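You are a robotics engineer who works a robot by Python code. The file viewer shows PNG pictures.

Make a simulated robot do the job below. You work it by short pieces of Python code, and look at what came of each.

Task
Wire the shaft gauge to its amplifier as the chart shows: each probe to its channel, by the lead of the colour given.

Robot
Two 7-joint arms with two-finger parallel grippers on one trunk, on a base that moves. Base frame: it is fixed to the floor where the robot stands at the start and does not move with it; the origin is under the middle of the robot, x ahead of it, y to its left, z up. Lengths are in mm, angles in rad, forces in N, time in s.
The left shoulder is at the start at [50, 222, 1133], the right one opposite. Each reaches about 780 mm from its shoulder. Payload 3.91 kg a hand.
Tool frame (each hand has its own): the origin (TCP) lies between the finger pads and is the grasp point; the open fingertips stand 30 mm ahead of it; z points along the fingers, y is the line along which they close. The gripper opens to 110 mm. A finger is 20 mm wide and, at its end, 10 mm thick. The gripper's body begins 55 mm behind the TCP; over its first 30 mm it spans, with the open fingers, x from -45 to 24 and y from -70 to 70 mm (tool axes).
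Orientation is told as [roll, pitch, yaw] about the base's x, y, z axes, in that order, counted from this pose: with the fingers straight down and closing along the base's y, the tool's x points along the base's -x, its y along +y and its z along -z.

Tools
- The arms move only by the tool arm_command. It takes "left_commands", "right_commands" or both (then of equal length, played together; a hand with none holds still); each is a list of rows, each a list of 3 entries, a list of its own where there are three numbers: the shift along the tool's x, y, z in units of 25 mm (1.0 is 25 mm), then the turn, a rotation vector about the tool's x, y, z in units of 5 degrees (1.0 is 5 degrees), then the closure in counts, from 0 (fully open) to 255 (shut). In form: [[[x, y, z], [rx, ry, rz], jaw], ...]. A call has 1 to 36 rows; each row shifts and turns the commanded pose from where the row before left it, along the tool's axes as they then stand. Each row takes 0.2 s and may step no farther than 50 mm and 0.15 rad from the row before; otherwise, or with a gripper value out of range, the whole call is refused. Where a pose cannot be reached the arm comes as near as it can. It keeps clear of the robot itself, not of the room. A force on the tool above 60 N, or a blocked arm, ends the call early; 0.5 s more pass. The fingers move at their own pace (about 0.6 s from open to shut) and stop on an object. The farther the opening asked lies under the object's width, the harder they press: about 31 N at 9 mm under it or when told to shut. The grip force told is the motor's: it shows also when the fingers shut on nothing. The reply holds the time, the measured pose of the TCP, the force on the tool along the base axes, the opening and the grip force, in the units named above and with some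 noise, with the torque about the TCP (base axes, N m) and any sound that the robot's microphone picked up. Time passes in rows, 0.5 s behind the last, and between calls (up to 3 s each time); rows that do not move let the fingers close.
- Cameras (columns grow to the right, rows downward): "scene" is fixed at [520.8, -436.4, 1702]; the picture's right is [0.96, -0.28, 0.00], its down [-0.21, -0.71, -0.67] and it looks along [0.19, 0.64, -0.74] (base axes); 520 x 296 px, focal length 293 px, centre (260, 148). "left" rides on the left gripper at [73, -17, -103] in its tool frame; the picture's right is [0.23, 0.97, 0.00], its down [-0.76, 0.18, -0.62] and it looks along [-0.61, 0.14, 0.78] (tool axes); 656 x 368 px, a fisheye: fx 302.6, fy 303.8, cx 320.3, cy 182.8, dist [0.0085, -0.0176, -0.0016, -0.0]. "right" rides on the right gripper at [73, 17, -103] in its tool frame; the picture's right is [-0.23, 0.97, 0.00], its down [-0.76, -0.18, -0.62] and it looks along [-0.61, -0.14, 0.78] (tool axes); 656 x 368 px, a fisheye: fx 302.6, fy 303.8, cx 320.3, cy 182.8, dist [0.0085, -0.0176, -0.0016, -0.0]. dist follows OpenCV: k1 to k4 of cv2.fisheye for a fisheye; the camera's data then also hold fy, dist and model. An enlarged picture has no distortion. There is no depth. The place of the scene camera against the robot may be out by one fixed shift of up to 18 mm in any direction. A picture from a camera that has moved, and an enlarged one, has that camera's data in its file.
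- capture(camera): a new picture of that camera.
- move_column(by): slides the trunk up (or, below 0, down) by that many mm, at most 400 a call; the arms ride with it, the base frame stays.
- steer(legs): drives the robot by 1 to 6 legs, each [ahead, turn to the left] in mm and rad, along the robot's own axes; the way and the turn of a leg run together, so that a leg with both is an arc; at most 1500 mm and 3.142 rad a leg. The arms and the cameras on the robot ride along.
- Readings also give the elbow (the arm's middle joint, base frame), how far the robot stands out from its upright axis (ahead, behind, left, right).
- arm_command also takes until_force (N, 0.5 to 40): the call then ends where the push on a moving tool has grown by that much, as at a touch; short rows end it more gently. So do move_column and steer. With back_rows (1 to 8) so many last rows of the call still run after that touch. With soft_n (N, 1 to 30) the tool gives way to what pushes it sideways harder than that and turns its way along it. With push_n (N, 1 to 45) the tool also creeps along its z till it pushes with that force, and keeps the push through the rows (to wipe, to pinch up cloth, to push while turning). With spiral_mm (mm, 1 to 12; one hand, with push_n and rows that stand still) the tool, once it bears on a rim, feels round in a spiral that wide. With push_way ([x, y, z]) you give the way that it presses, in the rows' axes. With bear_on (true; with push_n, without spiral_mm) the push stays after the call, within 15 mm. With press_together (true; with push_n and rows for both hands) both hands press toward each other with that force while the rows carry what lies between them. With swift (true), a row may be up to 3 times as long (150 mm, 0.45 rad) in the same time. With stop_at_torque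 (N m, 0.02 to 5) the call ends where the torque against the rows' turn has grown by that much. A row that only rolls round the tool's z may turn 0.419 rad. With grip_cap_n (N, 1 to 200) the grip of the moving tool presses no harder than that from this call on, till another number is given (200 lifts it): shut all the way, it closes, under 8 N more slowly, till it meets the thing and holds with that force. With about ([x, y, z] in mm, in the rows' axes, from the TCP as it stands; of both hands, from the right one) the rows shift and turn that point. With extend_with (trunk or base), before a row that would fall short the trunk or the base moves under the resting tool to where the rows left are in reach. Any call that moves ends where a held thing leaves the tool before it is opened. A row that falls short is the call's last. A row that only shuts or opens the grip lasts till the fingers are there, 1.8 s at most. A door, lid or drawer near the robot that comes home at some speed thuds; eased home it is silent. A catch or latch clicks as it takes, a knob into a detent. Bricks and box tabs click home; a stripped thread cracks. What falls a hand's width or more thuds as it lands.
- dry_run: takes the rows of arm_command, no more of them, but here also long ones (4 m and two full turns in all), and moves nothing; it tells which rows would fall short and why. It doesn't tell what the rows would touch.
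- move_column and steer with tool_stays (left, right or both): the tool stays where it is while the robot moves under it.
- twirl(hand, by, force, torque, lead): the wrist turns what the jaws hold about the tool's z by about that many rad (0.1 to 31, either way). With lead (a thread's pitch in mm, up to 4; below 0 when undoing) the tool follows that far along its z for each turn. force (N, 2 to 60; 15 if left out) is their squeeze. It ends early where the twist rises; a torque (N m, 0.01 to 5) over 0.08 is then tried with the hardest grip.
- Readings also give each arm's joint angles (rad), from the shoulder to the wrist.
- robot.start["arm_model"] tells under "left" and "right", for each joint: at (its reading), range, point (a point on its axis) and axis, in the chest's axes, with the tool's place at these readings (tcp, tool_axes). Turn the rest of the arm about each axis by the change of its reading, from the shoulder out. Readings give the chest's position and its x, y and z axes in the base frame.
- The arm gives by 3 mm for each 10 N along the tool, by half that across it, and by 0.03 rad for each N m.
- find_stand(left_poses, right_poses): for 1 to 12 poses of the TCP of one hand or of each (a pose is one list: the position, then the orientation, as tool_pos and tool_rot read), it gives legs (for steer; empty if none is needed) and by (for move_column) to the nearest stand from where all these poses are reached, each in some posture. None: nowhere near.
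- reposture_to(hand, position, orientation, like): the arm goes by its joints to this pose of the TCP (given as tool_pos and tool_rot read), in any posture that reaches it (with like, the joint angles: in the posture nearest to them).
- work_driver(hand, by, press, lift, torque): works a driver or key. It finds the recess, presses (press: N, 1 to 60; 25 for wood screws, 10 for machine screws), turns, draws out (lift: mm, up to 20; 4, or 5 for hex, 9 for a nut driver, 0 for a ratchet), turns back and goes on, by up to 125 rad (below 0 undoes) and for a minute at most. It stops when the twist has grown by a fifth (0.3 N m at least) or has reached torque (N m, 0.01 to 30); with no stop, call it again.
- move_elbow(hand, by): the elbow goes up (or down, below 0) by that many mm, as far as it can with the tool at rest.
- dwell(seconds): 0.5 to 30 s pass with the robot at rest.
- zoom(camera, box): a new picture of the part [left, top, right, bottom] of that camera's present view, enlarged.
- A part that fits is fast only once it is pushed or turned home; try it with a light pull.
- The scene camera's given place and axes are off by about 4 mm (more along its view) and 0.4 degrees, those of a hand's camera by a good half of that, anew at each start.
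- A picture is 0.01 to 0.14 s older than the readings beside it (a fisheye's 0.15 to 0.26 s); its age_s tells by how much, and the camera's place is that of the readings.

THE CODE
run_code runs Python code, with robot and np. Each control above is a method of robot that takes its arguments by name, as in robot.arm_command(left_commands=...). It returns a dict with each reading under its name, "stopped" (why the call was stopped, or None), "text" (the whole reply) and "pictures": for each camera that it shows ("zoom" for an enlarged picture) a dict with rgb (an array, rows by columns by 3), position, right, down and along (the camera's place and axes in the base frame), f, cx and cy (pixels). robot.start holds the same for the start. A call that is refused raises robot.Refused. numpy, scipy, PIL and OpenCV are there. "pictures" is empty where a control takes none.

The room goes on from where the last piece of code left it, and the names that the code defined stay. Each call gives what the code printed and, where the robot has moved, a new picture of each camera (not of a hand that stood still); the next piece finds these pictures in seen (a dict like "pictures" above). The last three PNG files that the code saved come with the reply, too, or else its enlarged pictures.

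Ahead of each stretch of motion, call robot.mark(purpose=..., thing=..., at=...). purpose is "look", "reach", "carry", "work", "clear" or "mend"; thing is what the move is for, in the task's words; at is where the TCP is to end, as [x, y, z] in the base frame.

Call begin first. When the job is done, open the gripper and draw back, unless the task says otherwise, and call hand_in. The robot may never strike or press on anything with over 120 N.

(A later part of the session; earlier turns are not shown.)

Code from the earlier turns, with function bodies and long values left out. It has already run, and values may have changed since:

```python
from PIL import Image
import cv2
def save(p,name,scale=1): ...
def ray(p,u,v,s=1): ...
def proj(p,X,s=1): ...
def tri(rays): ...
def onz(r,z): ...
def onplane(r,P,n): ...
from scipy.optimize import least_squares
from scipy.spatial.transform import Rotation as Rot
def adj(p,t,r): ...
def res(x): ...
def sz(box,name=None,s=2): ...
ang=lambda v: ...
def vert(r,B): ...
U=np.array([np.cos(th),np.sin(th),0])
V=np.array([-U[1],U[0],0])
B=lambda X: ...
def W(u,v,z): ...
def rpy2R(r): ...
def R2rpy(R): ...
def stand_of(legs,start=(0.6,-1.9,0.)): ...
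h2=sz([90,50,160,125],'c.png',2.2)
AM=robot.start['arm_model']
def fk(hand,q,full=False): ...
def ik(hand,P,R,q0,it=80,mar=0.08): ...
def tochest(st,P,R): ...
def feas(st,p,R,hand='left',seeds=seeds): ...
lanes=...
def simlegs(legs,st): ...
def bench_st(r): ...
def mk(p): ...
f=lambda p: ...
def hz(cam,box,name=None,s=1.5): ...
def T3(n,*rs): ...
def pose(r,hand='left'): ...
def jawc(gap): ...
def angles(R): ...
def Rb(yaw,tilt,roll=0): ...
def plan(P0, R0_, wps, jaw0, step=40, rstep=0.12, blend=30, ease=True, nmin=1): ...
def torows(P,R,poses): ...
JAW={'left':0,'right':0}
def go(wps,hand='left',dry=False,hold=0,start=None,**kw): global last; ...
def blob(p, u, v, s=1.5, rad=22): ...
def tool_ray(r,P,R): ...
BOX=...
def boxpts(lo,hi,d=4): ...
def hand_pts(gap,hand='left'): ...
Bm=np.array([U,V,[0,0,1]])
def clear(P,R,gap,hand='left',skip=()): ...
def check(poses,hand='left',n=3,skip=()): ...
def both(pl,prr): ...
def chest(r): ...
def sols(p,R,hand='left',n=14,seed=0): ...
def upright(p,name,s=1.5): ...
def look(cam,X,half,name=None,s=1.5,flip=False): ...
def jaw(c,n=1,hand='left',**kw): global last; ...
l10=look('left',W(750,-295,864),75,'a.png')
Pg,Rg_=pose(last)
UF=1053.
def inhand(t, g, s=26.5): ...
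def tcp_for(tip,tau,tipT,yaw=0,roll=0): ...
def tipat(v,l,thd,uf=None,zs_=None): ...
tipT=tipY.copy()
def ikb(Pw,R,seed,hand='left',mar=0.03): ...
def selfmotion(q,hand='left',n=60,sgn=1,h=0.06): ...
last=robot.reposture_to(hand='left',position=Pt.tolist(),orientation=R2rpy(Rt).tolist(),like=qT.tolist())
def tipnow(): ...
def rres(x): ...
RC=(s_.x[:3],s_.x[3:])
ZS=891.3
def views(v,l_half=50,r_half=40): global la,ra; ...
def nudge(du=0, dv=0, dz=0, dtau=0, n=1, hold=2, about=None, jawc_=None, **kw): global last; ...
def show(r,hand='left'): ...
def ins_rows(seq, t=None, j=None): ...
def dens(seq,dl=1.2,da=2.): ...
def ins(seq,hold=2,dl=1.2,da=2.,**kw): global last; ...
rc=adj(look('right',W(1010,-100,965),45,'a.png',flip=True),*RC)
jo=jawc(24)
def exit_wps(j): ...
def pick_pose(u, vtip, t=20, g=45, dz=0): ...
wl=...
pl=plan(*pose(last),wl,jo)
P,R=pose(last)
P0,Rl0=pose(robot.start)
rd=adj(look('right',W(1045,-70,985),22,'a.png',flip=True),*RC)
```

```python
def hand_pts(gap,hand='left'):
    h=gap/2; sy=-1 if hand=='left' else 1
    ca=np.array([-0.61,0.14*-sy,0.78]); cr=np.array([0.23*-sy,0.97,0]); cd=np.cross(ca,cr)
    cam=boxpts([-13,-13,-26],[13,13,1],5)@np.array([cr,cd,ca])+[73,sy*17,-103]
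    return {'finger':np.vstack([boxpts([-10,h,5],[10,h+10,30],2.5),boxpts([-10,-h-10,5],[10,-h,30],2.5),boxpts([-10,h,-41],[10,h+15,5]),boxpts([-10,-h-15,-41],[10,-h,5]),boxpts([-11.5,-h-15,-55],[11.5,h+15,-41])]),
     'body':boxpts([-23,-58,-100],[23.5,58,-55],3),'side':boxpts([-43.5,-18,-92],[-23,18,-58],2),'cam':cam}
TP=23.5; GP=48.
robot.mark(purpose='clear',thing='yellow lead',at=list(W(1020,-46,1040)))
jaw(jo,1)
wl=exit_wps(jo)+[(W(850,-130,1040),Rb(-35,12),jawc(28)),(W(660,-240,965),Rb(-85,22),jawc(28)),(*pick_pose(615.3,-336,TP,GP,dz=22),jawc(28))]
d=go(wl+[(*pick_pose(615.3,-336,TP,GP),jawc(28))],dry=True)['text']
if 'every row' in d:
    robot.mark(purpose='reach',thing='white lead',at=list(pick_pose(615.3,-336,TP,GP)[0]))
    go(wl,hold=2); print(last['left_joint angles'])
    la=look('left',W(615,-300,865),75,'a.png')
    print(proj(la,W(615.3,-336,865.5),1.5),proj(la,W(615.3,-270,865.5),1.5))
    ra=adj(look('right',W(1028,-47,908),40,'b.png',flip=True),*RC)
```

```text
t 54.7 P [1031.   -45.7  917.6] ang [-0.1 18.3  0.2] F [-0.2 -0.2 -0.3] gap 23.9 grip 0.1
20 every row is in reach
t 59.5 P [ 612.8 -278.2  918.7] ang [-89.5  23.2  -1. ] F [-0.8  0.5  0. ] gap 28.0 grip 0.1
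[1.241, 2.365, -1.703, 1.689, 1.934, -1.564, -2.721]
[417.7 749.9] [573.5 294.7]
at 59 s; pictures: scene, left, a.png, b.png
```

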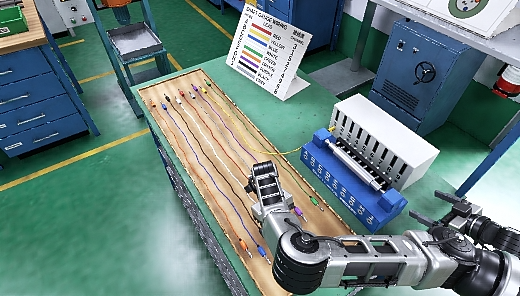

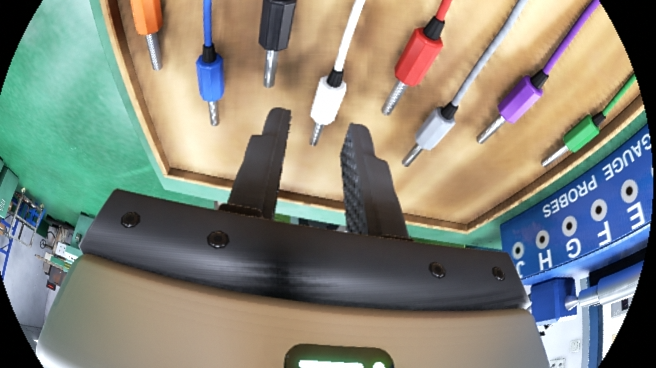

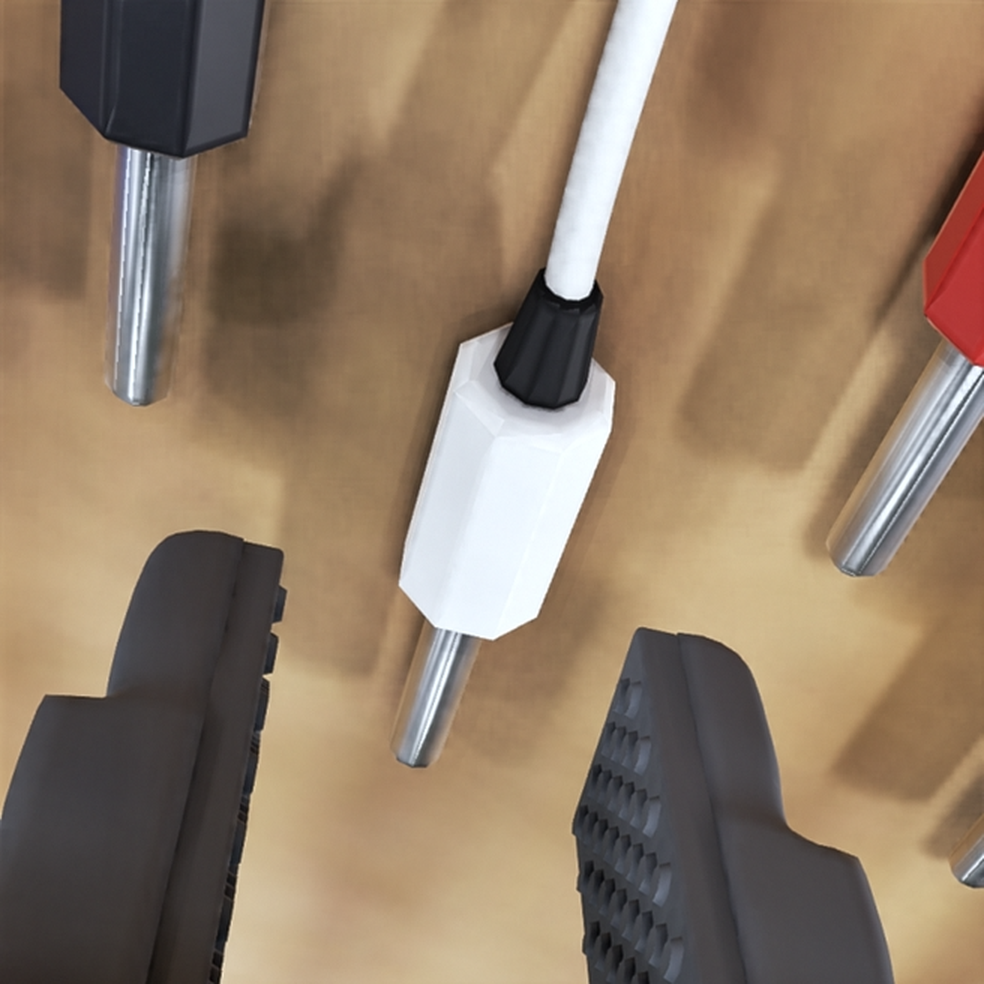

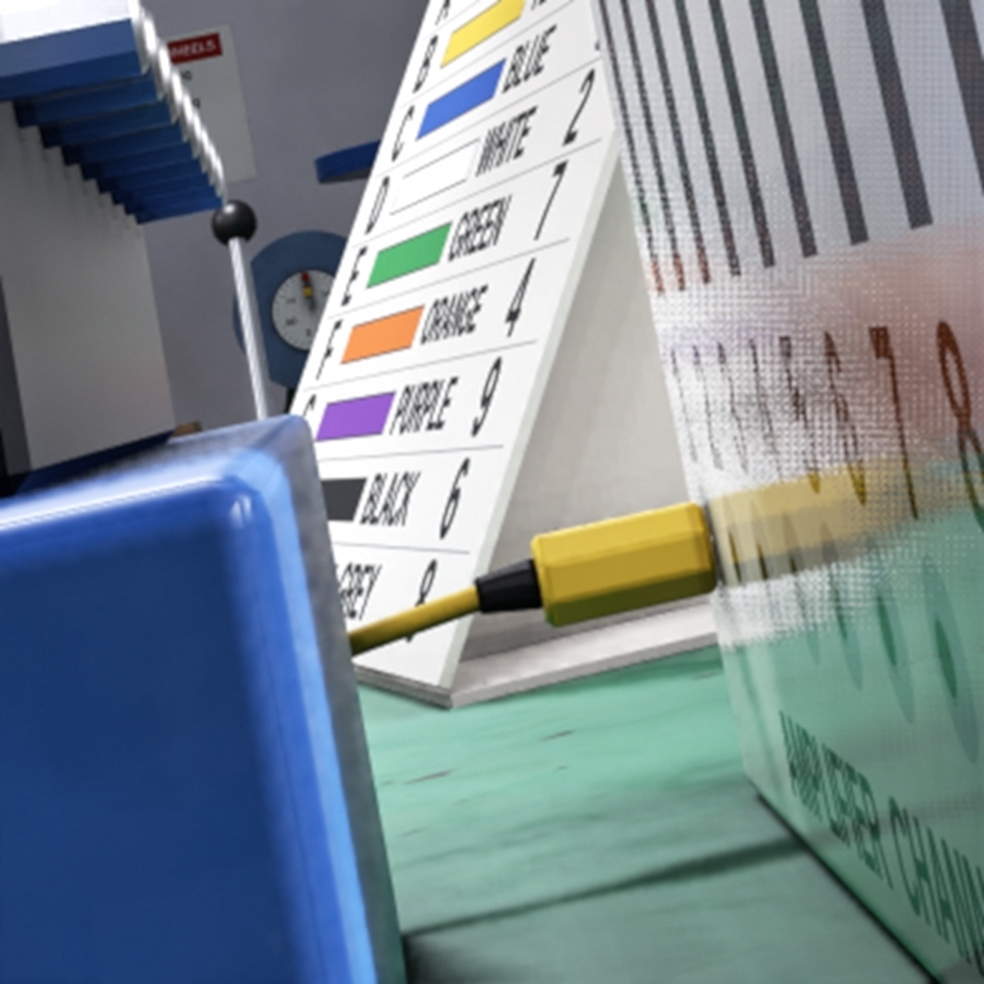

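```python
print('boot pred',proj(l10,Pg+Rg_@np.array([21.1,0,20.0]),1.5),'obs (560,293)')
ax=np.array([-35.4,0,12.5]); ax/=np.linalg.norm(ax); upT=np.array([ax[2],0,-ax[0]])*-1
print(ax,upT)
print('top front pred',proj(l10,Pg+Rg_@(np.array([-14.5,0,32.3])+upT*6.9-ax*1.0),1.5),'obs (452,668)')
print('top back pred',proj(l10,Pg+Rg_@(np.array([-14.5,0,32.3])+upT*6.9-ax*26),1.5),'obs (512,472)')
print('tip pred',proj(l10,Pg+Rg_@(np.array([-14.5,0,32.3])+ax*29),1.5),'obs (400,790)')
for n,uv,z_ in [('tip',(416,755),865.5),('boot',(572,280),865.5),('topfront',(463,632),872.4),('topback',(522,440),872.4)]: print(n,B(onz(ray(la,*uv,1.5),z_)))
for n,uv,z_ in [('tip',(400,790),865.5),('boot',(560,293),865.5),('topfront',(452,668),872.4),('topback',(512,472),872.4)]: print('yellow',n,B(onz(ray(l10,*uv,1.5),z_))-B(Pg))
print(B(Pg+Rg_@np.array([21.1,0,20.0]))-B(Pg),B(Pg+Rg_@np.array([-14.5,0,32.3]))-B(Pg))
```

```text
boot pred [562.7 289.3] obs (560,293)
[-0.9  0.   0.3] [-0.3 -0.  -0.9]
top front pred [454.1 663.2] obs (452,668)
top back pred [518.9 472.6] obs (512,472)
tip pred [403.3 775.5] obs (400,790)
tip [ 615.3 -337.   865.5]
boot [ 614.8 -268.6  865.5]
topfront [ 614.7 -306.   872.4]
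topback [ 614.1 -280.   872.4]
yellow tip [ -0.1 -55.8 -24.8]
yellow boot [ -0.3  13.7 -24.8]
yellow topfront [ -0.2 -23.4 -17.9]
yellow topback [ -0.7   2.3 -17.9]
[  0.  13. -26.] [ -0.1 -24.6 -25.4]
at 59 s; pictures: none, as the robot has not moved
```

```python
def pick(P,R,gap=27):
    up=np.array([0,0,1.])
    go([(P+up*5,R,jawc(gap))],step=15,hold=0)
    go([(P-up*4,R,jawc(gap))],step=1.5,ease=False,until_force=2.5)
    jaw(255,2)
def handview(name='a.png'):
    global lh
    P,R=pose(last); lh=look('left',P+R@np.array([0,0,26.]),75,name); return lh
pick(*pick_pose(615.0,-335.6,TP,GP))
handview(); Pg,Rg_=pose(last)
```

```text
t 60.5 P [ 616.  -275.3  894.1] ang [-90.5  23.9  -0.1] F [0.7 0.3 0.3] gap 28.0 grip 0.1
t 62.3 P [ 614.2 -277.5  889.7] ang [-90.   23.5   0.3] F [-1.   0.3  0.1] gap 28.0 grip 0.1
    ["stopped in row 6 (left hand): the force on the tool changed by as much as was asked; the commanded pose now lies on the row's line, as far along as the tool got"]
t 63.1 P [ 614.5 -277.4  890.1] ang [-89.9  23.4  -0. ] F [-0.9 -0.3  3.1] gap 13.0 grip 31.2
at 63 s; pictures: scene, left, a.png
```

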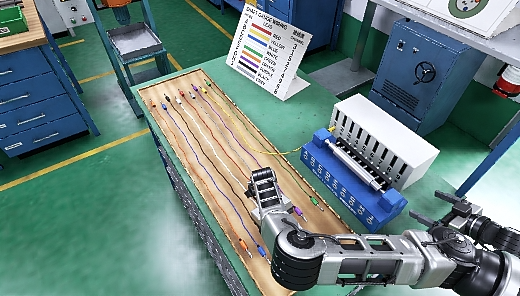

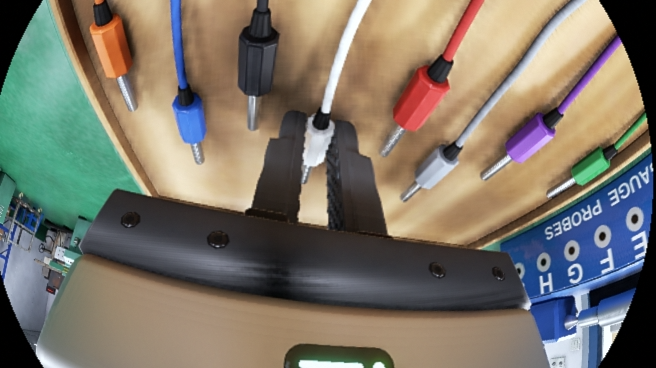

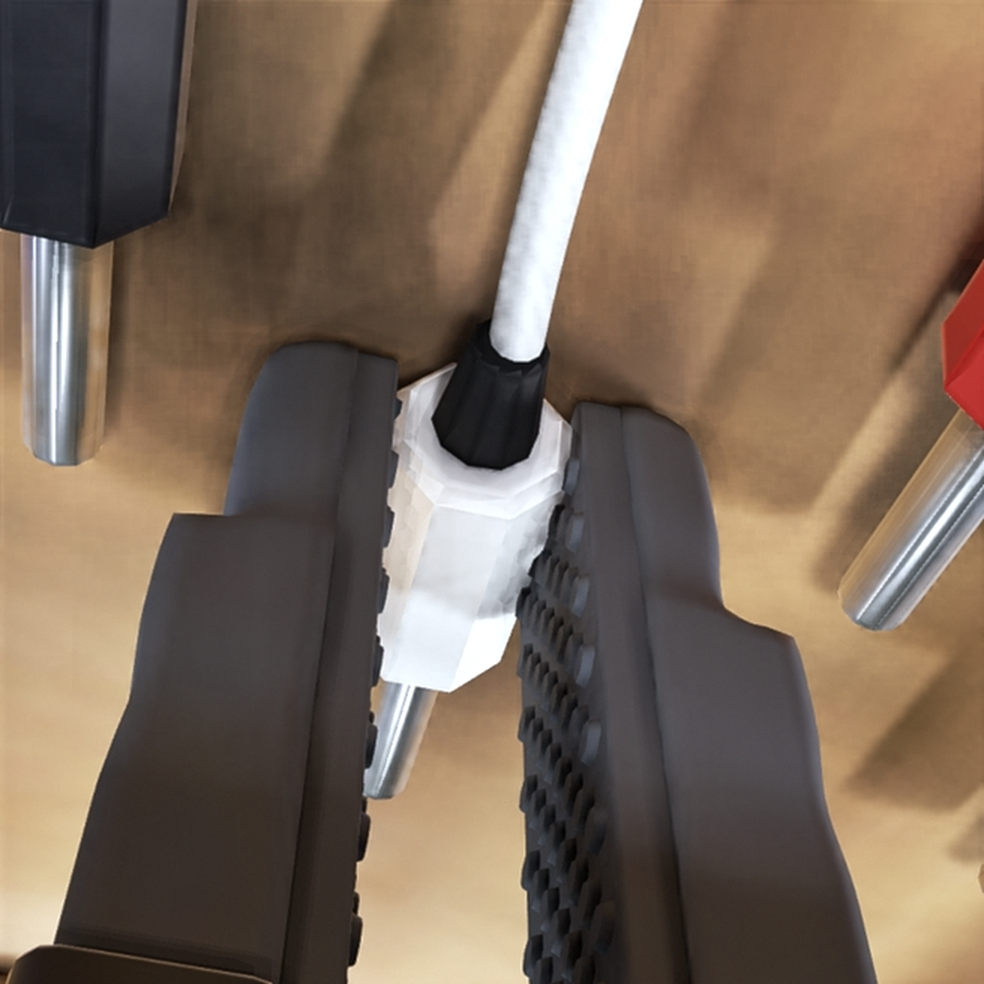

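```python
def inhand_from(lh,Pg,Rg_,boot,topfront,zax=865.5):
    b=Rg_.T@(onz(ray(lh,*boot,1.5),zax)-Pg); f_=Rg_.T@(onz(ray(lh,*topfront,1.5),zax+6.9)-np.array([0,0,6.9])-Pg)
    a=Rg_.T@np.array([0,0,-1.]); a=np.array([-a[2],0,a[0]]); a/=np.linalg.norm(a)
    t1=b+a*67; t2=f_+a*30; tip=(t1+t2)/2; tip[1]=0
    t=np.degrees(np.arctan2(a[2],-a[0])); g=-tip[0]/-a[0]
    print('tipT',tip,'t',round(t,1),'g',round(g,1),'s',round(tip[2]-g*a[2],1),'spread',round((t1-t2)@a,1)); return tip,t
tipT,TH_IN=inhand_from(lh,Pg,Rg_,(518,342),(418,686))
VS={i:-47.0-38*(i-1) for i in range(1,10)}
def hover(i,dz=45,back=6,th0=34):
    P,R=tcp_for(tipat(VS[i],0,th0),TH_IN-th0,tipT); return P+W(-back,0,dz),R
def plugclear(P,R):
    a=R@np.array([-np.cos(np.radians(TH_IN)),0,np.sin(np.radians(TH_IN))]); tp=P+R@tipT
    s=np.linspace(3,67,33); X=(tp-np.outer(s,a))@Bm.T; r=np.where(s<29,3,np.where(s<57,7,3.5)); out=[]
    for bn,(lo,hi) in BOX.items():
        q=np.maximum(np.array(lo)-X,X-np.array(hi)); d=np.linalg.norm(np.maximum(q,0),axis=1)+np.minimum(q.max(1),0)-r
        out.append((round(float(d.min()),1),bn))
    return min(out)
Ph,Rh=hover(2,dz=30,back=10); print(B(Ph),plugclear(Ph,Rh),clear(Ph,Rh,13)[:3])
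Pb=B(Pg)
wl=[(W(Pb[0]+3,Pb[1]+8,935),Rb(-90,20),255),(W(740,-190,1030),Rb(-45,5),255),(W(900,-95,1055),Rb(-5,-8),255),(W(992,-85,1045),Rh,255),(Ph,Rh,255)]
pl=plan(*pose(last),wl,255); check(pl); print(sorted(plugclear(p[0],p[1]) for p in pl)[:3])
pl2=pl+[(*tcp_for(tipat(VS[2],l,a),TH_IN-a,tipT),255) for l,a in [(0,34),(3,29),(6,22)]]
print(len(pl),robot.dry_run(left_commands=torows(*pose(last),pl2))['text'])
```

```text
tipT [-43.3   0.   45.6] t 23.4 g 47.2 s 26.8 spread -0.3
[1008.8  -85.   974.1] (9.5, 'amp') [(20.8, 'finger', 'gauge'), (30.4, 'finger', 'amp'), (32.1, 'side', 'amp')]
clear [(18.4, 0, ('finger', 'tray')), (20.8, 19, ('finger', 'gauge')), (24.9, 0, ('finger', 'table'))]
[(9.5, 'amp'), (12.7, 'amp'), (17.6, 'tray')]
20 every row is in reach
at 63 s; pictures: scene
```

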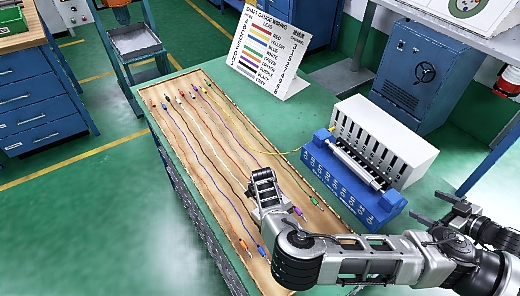

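```python
robot.mark(purpose='carry',thing='white lead to channel 2',at=list(tcp_for(tipat(VS[2],28,0),17,tipT)[0]))
go(wl[:4])
go([(Ph,Rh,255)],step=25,hold=2); print(last['left_joint angles'],'tip',tipnow())
def views(v,l_half=50,r_half=None,rz=935):
    global la,ra
    la=look('left',W(UF,v,ZS+4),l_half,'a.png')
    if r_half is None: r_half=float(np.clip(302*72/(v+610),36,85))
    ra=adj(look('right',W(1020,v,rz),r_half,None,flip=True),*RC)
    im=np.ascontiguousarray(cv2.resize(np.asarray(ra['rgb'],np.uint8),None,fx=1.5,fy=1.5,interpolation=cv2.INTER_LANCZOS4))
    for z_ in (ZS+4,ZS-4): cv2.circle(im,tuple(proj(ra,W(UF,v,z_),1.5).astype(int).tolist()),2,(255,0,0),-1)
    for z_ in (880,925): cv2.circle(im,tuple(proj(ra,W(995,v,z_),1.5).astype(int).tolist()),2,(255,0,255),-1)
    Image.fromarray(im).save('b.png')
    print('left: tip',proj(la,W(*tipnow()),1.5),'hole',proj(la,W(UF,v,ZS),1.5),'| right: tip',proj(ra,W(*tipnow()),1.5),'hole',proj(ra,W(UF,v,ZS),1.5),'px/mm',round(1.5*ra['f']/(v+610),1))
views(VS[2])
```

```text
t 67.7 P [ 992.3  -85.7 1044.3] ang [  0.3 -10.1   0.2] F [ 0.5  0.3 -0.2] gap 12.9 grip 30.1
t 69.3 P [1009.4  -84.8  973.8] ang [ -0.2 -10.9  -0.1] F [0.4 0.1 0. ] gap 12.9 grip 31.1
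[-1.166, 2.297, 0.438, 0.6, 2.262, -1.51, -0.864] tip [1043.4  -85.   920.8]
left: tip [523.2 539.8] hole [499.  472.5] | right: tip [699.1 538.4] hole [801.3 722.4] px/mm 6.4
at 69 s; pictures: scene, left, a.png, b.png
```

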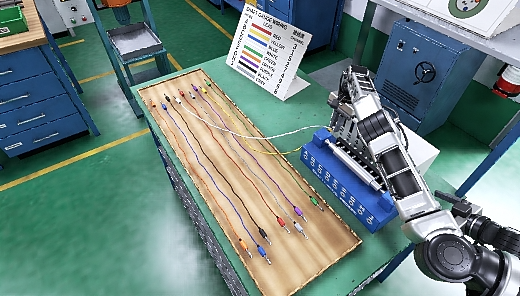

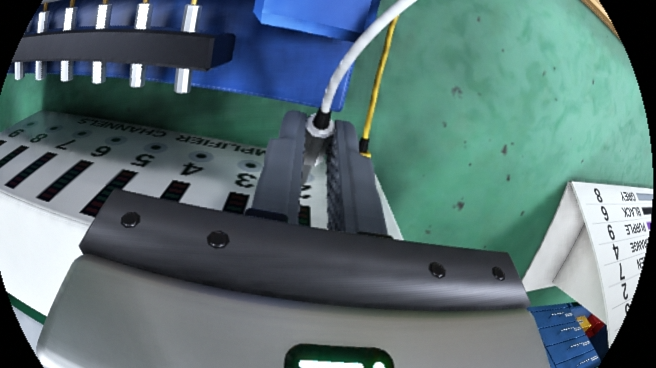

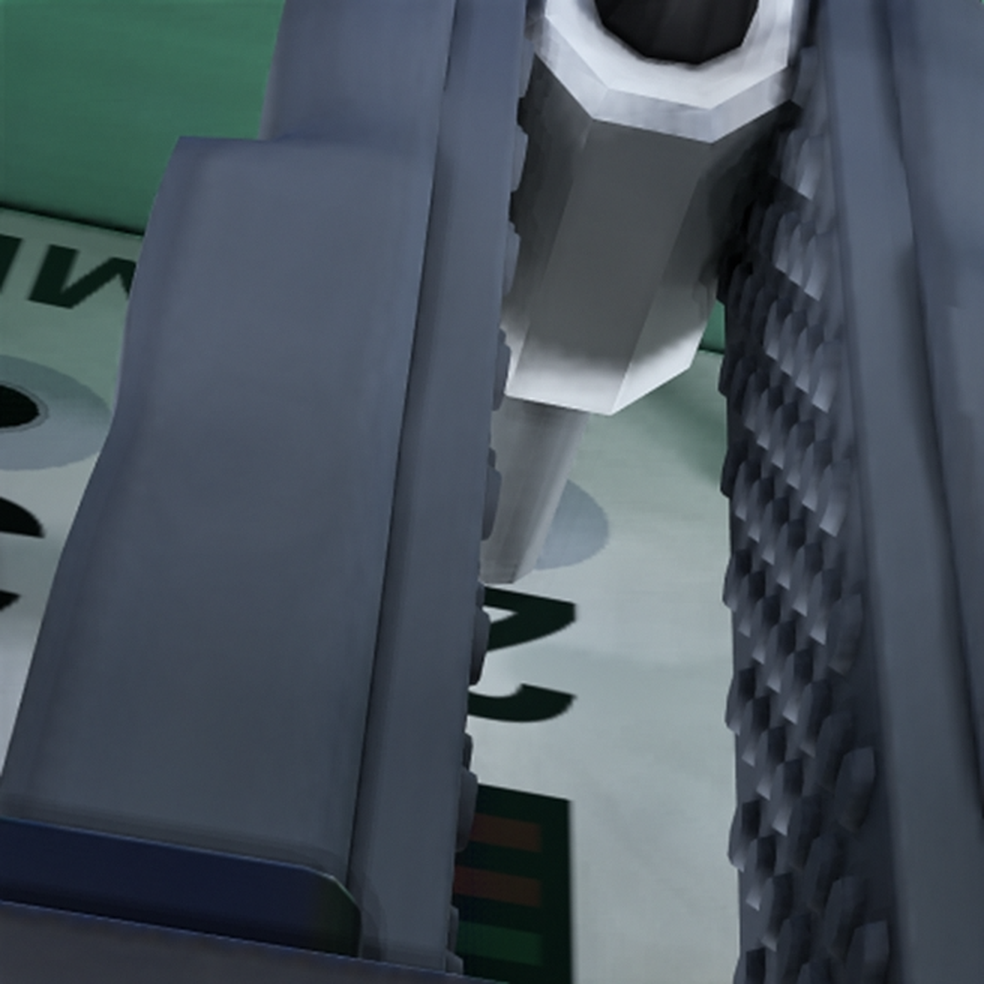

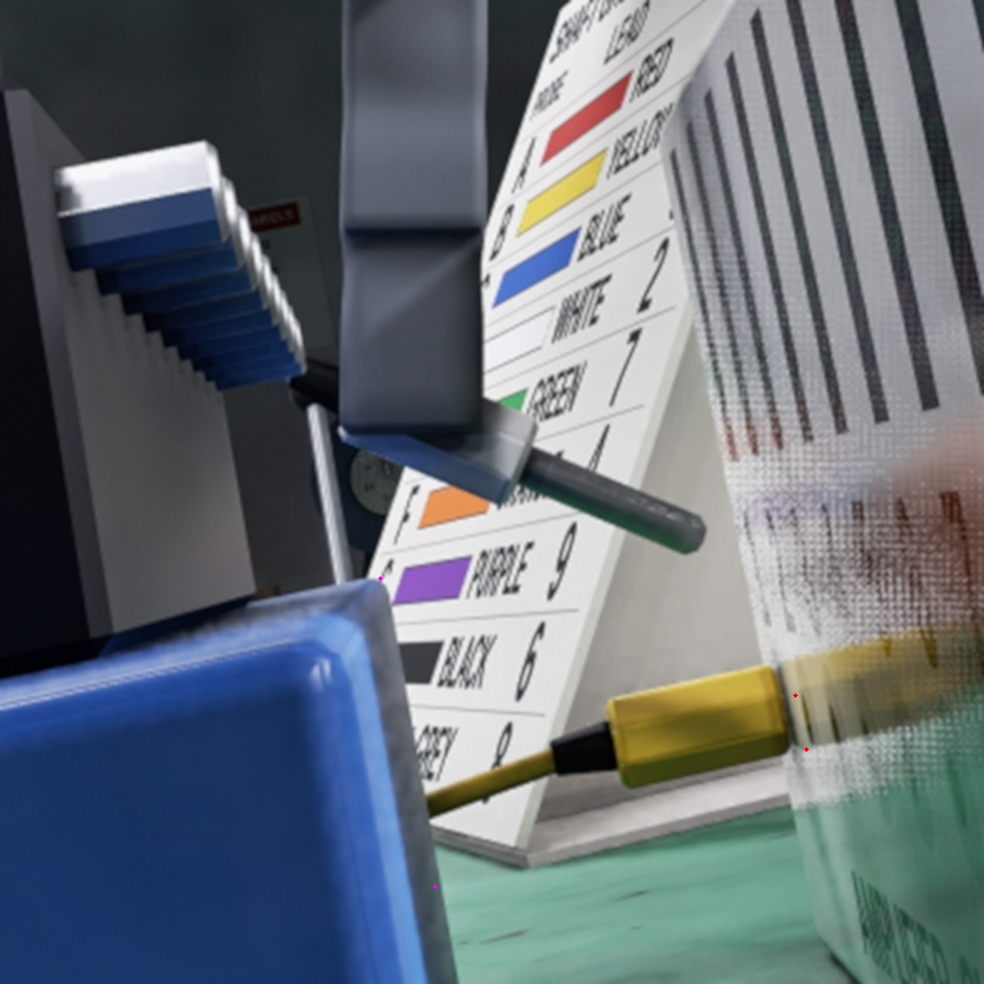

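```python
def holes(p,pts,rad=20,s=1.5):
    out=[]
    for X in pts:
        uv=proj(p,X,s); g=cv2.GaussianBlur(np.asarray(p['rgb']).astype(float).mean(2),(0,0),3)
        x0,y0=uv/s; yy,xx=np.mgrid[:g.shape[0],:g.shape[1]]; m=np.hypot(xx-x0,yy-y0)<rad*1.6/s
        if not m.any(): out.append(None); continue
        i=np.argmin(np.where(m,g,1e9)); out.append(blob(p,xx.ravel()[i]*s,yy.ravel()[i]*s,s,rad))
    return out
lb=look('left',W(UF,-175,ZS),70,'c.png')
hs=holes(lb,[W(UF,VS[i],ZS) for i in (3,4,5,6)],rad=25); print(hs)
for u_ in (1051,1053,1055,1057): print(u_,[B(onplane(ray(lb,*h,1.5),W(u_,0,0),U)) for h in hs])
```

```text
[array([960.5, 610.1]), array([676.9, 554.9]), array([377.3, 497.1]), array([ 53.6, 435.5])]
1051 [array([1051. , -122.8,  899.8]), array([1051. , -159.5,  898.8]), array([1051. , -196.6,  897.9]), array([1051. , -234.8,  897.2])]
1053 [array([1053. , -123.2,  895.8]), array([1053. , -160.7,  894.7]), array([1053. , -198.6,  893.8]), array([1053. , -237.7,  893.1])]
1055 [array([1055. , -123.7,  891.7]), array([1055. , -161.9,  890.6]), array([1055. , -200.7,  889.7]), array([1055. , -240.5,  888.9])]
1057 [array([1057. , -124.1,  887.6]), array([1057. , -163.2,  886.5]), array([1057. , -202.7,  885.5]), array([1057. , -243.3,  884.8])]
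at 69 s; pictures: c.png
```

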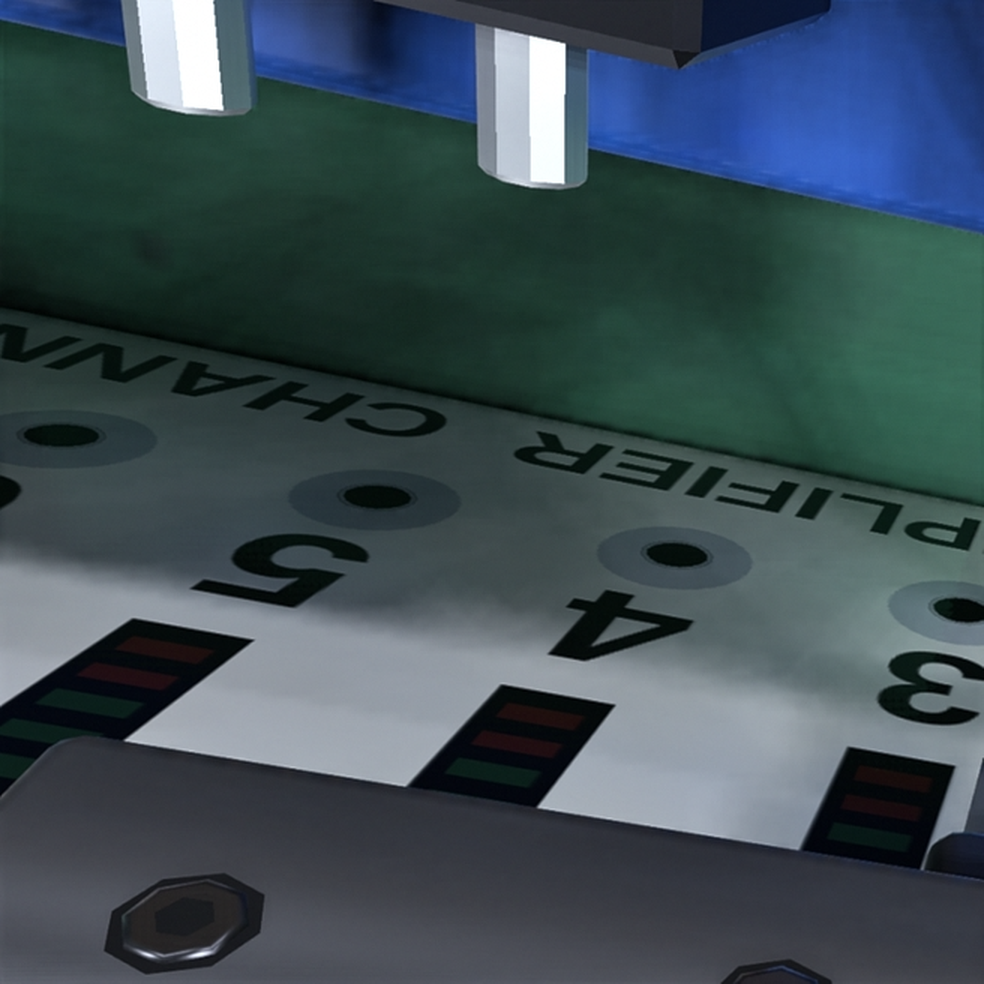

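```python
def rm(x_,y_,v): return B(onplane(ray(ra,x_,y_,1.5),W(0,v,0),V))
tp=rm(702,538,VS[2]); print(tp,rm(520,462,VS[2]))
nudge(du=UF-2.5-tp[0],dv=0.5,dz=ZS+1.7-tp[2],n=5,hold=2)
views(VS[2])
```

```text
[1043.8  -85.   920.7] [1018.8  -85.   937.5]
t 70.4 P [1012.3  -82.1  960. ] ang [ -0.1 -10.7   0.1] F [ 0.   0.4 -0.1] gap 12.9 grip 31.0
    ['left hand out of reach, approached as far as the arm can: row 4 (row 4: joint 1 at its end (1 is at the shoulder); short by 8.0 mm and 0.017 rad)']
   tip [1046.4  -82.1  907.2] T [-0.02, -0.0, 0.01]
left: tip [557.6 497.2] hole [499.5 464.4] | right: tip [735.5 624.5] hole [801.3 722.1] px/mm 6.4
at 71 s; pictures: scene, left, a.png, b.png
```

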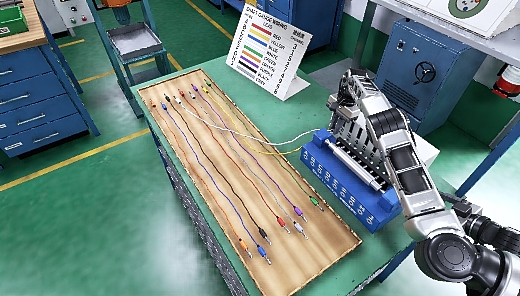

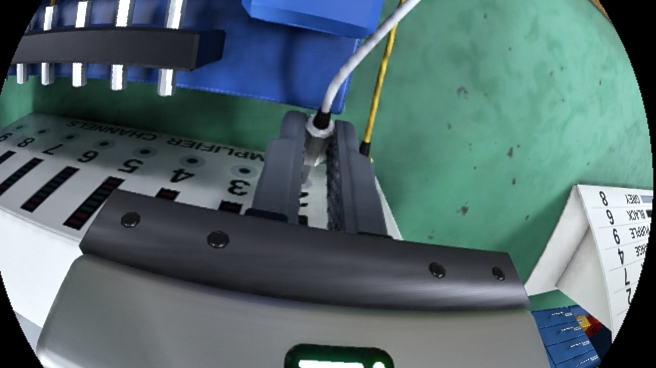

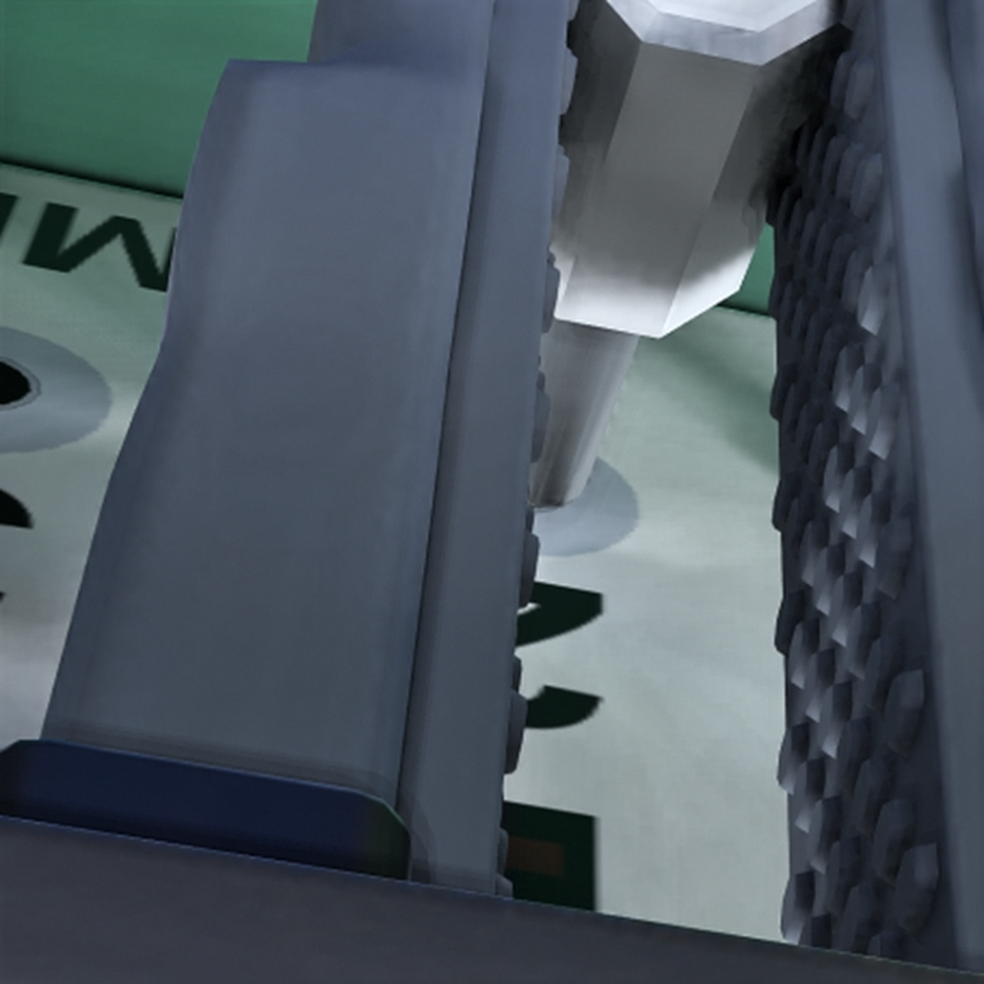

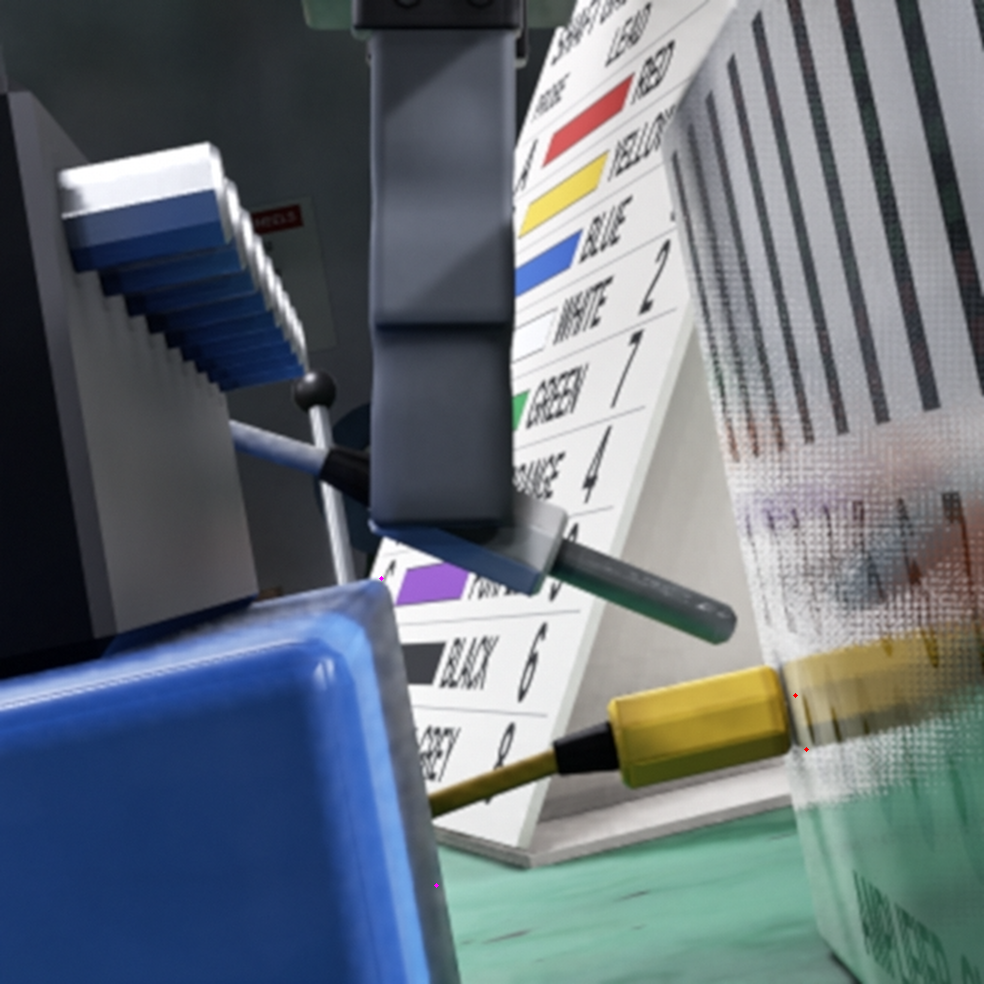

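```python
print(last['left_joint angles'],last['right_joint angles'])
c,Rc=chest(last)
def q1range(Pw,R,dzc,seed,hand='left'):
    q,e,er,pts=ik(hand,Rc.T@(Pw-c-[0,0,dzc]),Rc.T@R,seed,it=50,mar=0.02)
    return q,e,er,pts
for dzc in (0,-50,-90,-130):
    print('trunk',dzc)
    for i in (2,3,5,9):
        o=[]
        for l,a,tau in [(0,34,-10.5),(28,0,17)]:
            q,e,er,pts=q1range(*tcp_for(tipat(VS[i],l,a),tau,tipT),dzc,[-0.8,2.2,0.4,0.9,2.2,-1.3,-0.8]); o.append((np.round(q,2).tolist(),round(e,1)))
        print('  ',i,o)
    for cn in ('red','green'):
        q,e,er,pts=q1range(*pick_pose(lanes[cn][0],-291,TP,GP),dzc,[1.0,2.2,-1.5,1.6,2.0,-1.3,-2.4]); print('  ',cn,np.round(q,2).tolist(),round(e,1))
    q,e,er,pts=q1range(*pose(last,'right'),dzc,last['right_joint angles'],'right'); print('   right',np.round(q,2).tolist(),round(e,1),B(Rc@pts[3]+c)+[0,0,dzc])
```

```text
[-1.173, 2.384, 0.12, 0.59, 2.587, -1.417, -0.935] [1.002, 0.037, -1.518, 1.941, -2.868, 0.913, -2.297]
trunk 0
   2 [([-1.13, 2.33, 0.36, 0.59, 2.38, -1.43, -0.87], np.float64(44.9)), ([-1.06, 2.0, 0.51, 0.94, 2.35, -1.05, -0.89], np.float64(0.0))]
   3 [([-1.06, 2.22, 0.45, 0.93, 2.14, -1.39, -0.65], np.float64(0.0)), ([-0.85, 1.92, 0.4, 1.21, 2.18, -0.99, -0.71], np.float64(0.0))]
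   5 [([-0.82, 2.14, 0.37, 1.38, 2.02, -1.34, -0.34], np.float64(0.0)), ([-0.5, 1.8, 0.2, 1.61, 1.88, -0.98, -0.36], np.float64(0.0))]
   9 [([-0.67, 2.16, 0.39, 1.94, 1.94, -1.27, 0.19], np.float64(0.0)), ([-0.26, 1.82, 0.01, 2.18, 1.54, -0.94, 0.28], np.float64(0.0))]
   red [1.29, 2.16, -1.75, 1.5, 1.95, -1.54, -2.72] 0.0
   green [1.07, 1.92, -1.5, 1.6, 2.04, -1.45, -2.4] 0.0
   right [1.1, 0.03, -1.59, 1.94, -2.84, 0.89, -2.18] 4.5 [1189.2 -887.9  999.8]
trunk -50
   2 [([-1.13, 2.32, 0.49, 0.53, 2.24, -1.57, -0.87], np.float64(17.7)), ([-0.93, 1.99, 0.53, 0.95, 2.26, -1.17, -0.84], np.float64(0.0))]
   3 [([-0.96, 2.22, 0.47, 0.92, 2.11, -1.51, -0.65], np.float64(0.0)), ([-0.71, 1.91, 0.42, 1.21, 2.11, -1.13, -0.66], np.float64(0.0))]
   5 [([-0.71, 2.15, 0.38, 1.37, 2.03, -1.46, -0.35], np.float64(0.0)), ([-0.35, 1.79, 0.21, 1.61, 1.87, -1.14, -0.34], np.float64(0.0))]
   9 [([-0.55, 2.15, 0.42, 1.93, 2.01, -1.4, 0.16], np.float64(0.0)), ([-0.06, 1.82, -0.0, 2.18, 1.67, -1.08, 0.23], np.float64(0.0))]
   red [1.21, 2.21, -1.58, 1.52, 1.98, -1.65, -2.7] 0.0
   green [1.03, 1.98, -1.34, 1.62, 2.06, -1.58, -2.36] 0.0
   right [1.34, 0.01, -1.6, 1.99, -2.74, 0.92, -2.04] 0.0 [1209.3 -873.2 1015.9]
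trunk -90
   2 [([-1.13, 2.34, 0.59, 0.44, 2.15, -1.68, -0.91], np.float64(8.6)), ([-0.85, 2.0, 0.56, 0.92, 2.21, -1.28, -0.82], np.float64(0.0))]
   3 [([-0.9, 2.24, 0.49, 0.87, 2.1, -1.6, -0.67], np.float64(0.0)), ([-0.63, 1.92, 0.45, 1.19, 2.09, -1.24, -0.64], np.float64(0.0))]
   5 [([-0.64, 2.17, 0.39, 1.33, 2.05, -1.56, -0.37], np.float64(0.0)), ([-0.27, 1.82, 0.23, 1.59, 1.9, -1.24, -0.34], np.float64(0.0))]
   9 [([-0.47, 2.17, 0.44, 1.9, 2.07, -1.5, 0.14], np.float64(0.0)), ([0.01, 1.85, 0.05, 2.16, 1.78, -1.18, 0.2], np.float64(0.0))]
   red [1.14, 2.24, -1.45, 1.52, 2.02, -1.74, -2.7] 0.0
   green [0.97, 2.01, -1.2, 1.62, 2.1, -1.67, -2.34] 0.0
   right [1.5, 0.01, -1.57, 2.01, -2.62, 0.92, -1.98] 0.0 [1215.2 -868.2 1023.7]
trunk -130
   2 [([-1.13, 2.42, 0.67, 0.21, 2.1, -1.82, -1.02], np.float64(26.0)), ([-0.8, 2.03, 0.61, 0.87, 2.18, -1.38, -0.81], np.float64(0.0))]
   3 [([-0.87, 2.28, 0.51, 0.8, 2.09, -1.7, -0.71], np.float64(0.0)), ([-0.59, 1.95, 0.49, 1.15, 2.09, -1.34, -0.64], np.float64(0.0))]
   5 [([-0.59, 2.2, 0.41, 1.28, 2.07, -1.65, -0.4], np.float64(0.0)), ([-0.23, 1.86, 0.28, 1.55, 1.95, -1.33, -0.34], np.float64(0.0))]
   9 [([-0.4, 2.19, 0.47, 1.85, 2.14, -1.6, 0.11], np.float64(0.0)), ([0.04, 1.88, 0.14, 2.12, 1.88, -1.27, 0.18], np.float64(0.0))]
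   red [1.07, 2.27, -1.33, 1.5, 2.07, -1.82, -2.7] 0.0
   green [0.89, 2.05, -1.05, 1.6, 2.16, -1.75, -2.34] 0.0
   right [1.65, 0.01, -1.54, 2.0, -2.49, 0.9, -1.95] 0.0 [1215.1 -868.4 1029.3]
at 71 s; pictures: none, as the robot has not moved
```

```python
def ik2(hand,P,R,q0,mar=0.02):
    rg=np.array(AM[hand]['range']); q0=np.clip(q0,rg[:,0]+mar+1e-3,rg[:,1]-mar-1e-3); mid=rg.mean(1); half=(rg[:,1]-rg[:,0])/2
    def f(q):
        p,Rt=fk(hand,q); return np.r_[(P-p),300*Rot.from_matrix(R@Rt.T).as_rotvec(),0.3*((q-mid)/half)**4,0.1*(q-q0)]
    s=least_squares(f,q0,bounds=(rg[:,0]+mar,rg[:,1]-mar),max_nfev=60); return s.x,np.linalg.norm(s.fun[:6])
stn=bench_st(last); print(stn[:2],np.degrees(stn[2]))
def tryst(st,Pw,R,seed,hand='left'):
    P,R2,_,_=tochest(st,Pw,R); q,e=ik2(hand,P,R2,np.array(seed,float)); return np.round(q,2).tolist(),round(e,1)
for h,zc in [(22,1133),(14,1133),(14,1083),(10,1083),(16,1060)]:
    st=(stn[0],stn[1],h,zc); print(h,zc)
    for i,l,a,tau in [(2,0,34,-10.5),(2,28,0,17),(3,0,34,-10.5)]: print('  ',i,l,tryst(st,*tcp_for(tipat(VS[i],l,a,uf=1055),tau,tipT),last['left_joint angles']))
    print('   red',tryst(st,*pick_pose(648,-291,TP,GP),[1.2,2.2,-1.6,1.6,2.0,-1.5,-2.6]))
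    print('   right',tryst(st,*pose(last,'right'),last['right_joint angles'],'right'))
```

```text
[ 816.4 -814.8] 22.67847135210558
22 1133
   2 0 ([-1.13, 2.4, -0.0, 0.68, 2.68, -1.33, -0.93], np.float64(8.7))
   2 28 ([-1.01, 2.02, 0.4, 0.93, 2.43, -1.04, -0.93], np.float64(0.0))
   3 0 ([-1.03, 2.25, 0.35, 0.92, 2.23, -1.37, -0.68], np.float64(0.0))
   red ([1.26, 2.16, -1.75, 1.49, 1.97, -1.53, -2.73], np.float64(0.0))
   right ([0.85, -0.0, -1.39, 1.93, -2.84, 0.96, -2.51], np.float64(0.1))
14 1133
   2 0 ([-0.99, 2.09, 0.24, 0.76, 2.24, -1.4, -0.82], np.float64(0.0))
   2 28 ([-0.54, 1.73, 0.18, 1.04, 2.1, -1.13, -0.83], np.float64(0.0))
   3 0 ([-0.73, 2.05, 0.1, 1.07, 2.13, -1.35, -0.64], np.float64(0.0))
   red ([1.29, 2.33, -1.84, 1.45, 1.98, -1.53, -2.82], np.float64(0.0))
   right ([1.1, -0.1, -1.6, 1.83, -2.78, 0.81, -2.29], np.float64(0.0))
14 1083
   2 0 ([-0.87, 2.1, 0.23, 0.74, 2.19, -1.52, -0.83], np.float64(0.0))
   2 28 ([-0.31, 1.83, -0.05, 1.04, 2.2, -1.18, -0.84], np.float64(0.0))
   3 0 ([-0.61, 2.08, 0.07, 1.05, 2.13, -1.46, -0.66], np.float64(0.0))
   red ([1.2, 2.38, -1.69, 1.47, 2.03, -1.62, -2.82], np.float64(0.0))
   right ([1.3, -0.12, -1.58, 1.88, -2.66, 0.84, -2.18], np.float64(0.0))
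10 1083
   2 0 ([-0.67, 2.01, 0.08, 0.81, 2.13, -1.51, -0.81], np.float64(0.0))
   2 28 ([0.13, 1.82, -0.5, 1.08, 2.2, -1.18, -0.85], np.float64(0.0))
   3 0 ([-0.38, 2.0, -0.12, 1.1, 2.07, -1.47, -0.64], np.float64(0.0))
   red ([1.2, 2.46, -1.75, 1.44, 2.05, -1.61, -2.88], np.float64(0.0))
   right ([1.31, -0.18, -1.59, 1.83, -2.62, 0.79, -2.22], np.float64(0.0))
16 1060
   2 0 ([-0.92, 2.17, 0.29, 0.67, 2.21, -1.58, -0.86], np.float64(0.0))
   2 28 ([-0.45, 1.91, 0.06, 1.01, 2.28, -1.2, -0.85], np.float64(0.0))
   3 0 ([-0.66, 2.14, 0.13, 1.0, 2.17, -1.51, -0.68], np.float64(0.0))
   red ([1.16, 2.37, -1.6, 1.49, 2.04, -1.67, -2.79], np.float64(0.0))
   right ([1.37, -0.1, -1.54, 1.91, -2.61, 0.87, -2.14], np.float64(0.0))
at 71 s; pictures: none, as the robot has not moved
```

```python
last=robot.steer(legs=[[0.,-0.155]],tool_stays='both'); show(last); show(last,'right'); print(bench_st(last)[:2],np.degrees(bench_st(last)[2]),last['left_joint angles'],last['right_joint angles'],tipnow())
views(VS[2])
```

```text
t 73.1 P [1014.2  -82.2  960.8] ang [ -0.1 -10.7   0.6] F [-0.2 -0.6 -0.1] gap 13.0 grip 31.0
t 73.1 P [1020.3 -485.1  951.1] ang [89.8 65.1 -0.1] F [0.1 0.4 0.8] gap 110.1 grip 0.1
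[ 817.3 -811.3] 13.797625527577823 [-0.853, 2.169, -0.094, 0.831, 2.457, -1.33, -0.881] [1.016, -0.096, -1.545, 1.84, -2.775, 0.834, -2.395] [1048.3  -81.8  907.9]
left: tip [559.  528.6] hole [500.5 466.7] | right: tip [746.  615.9] hole [800.6 721.6] px/mm 6.4
at 73 s; pictures: scene, a.png, b.png
```

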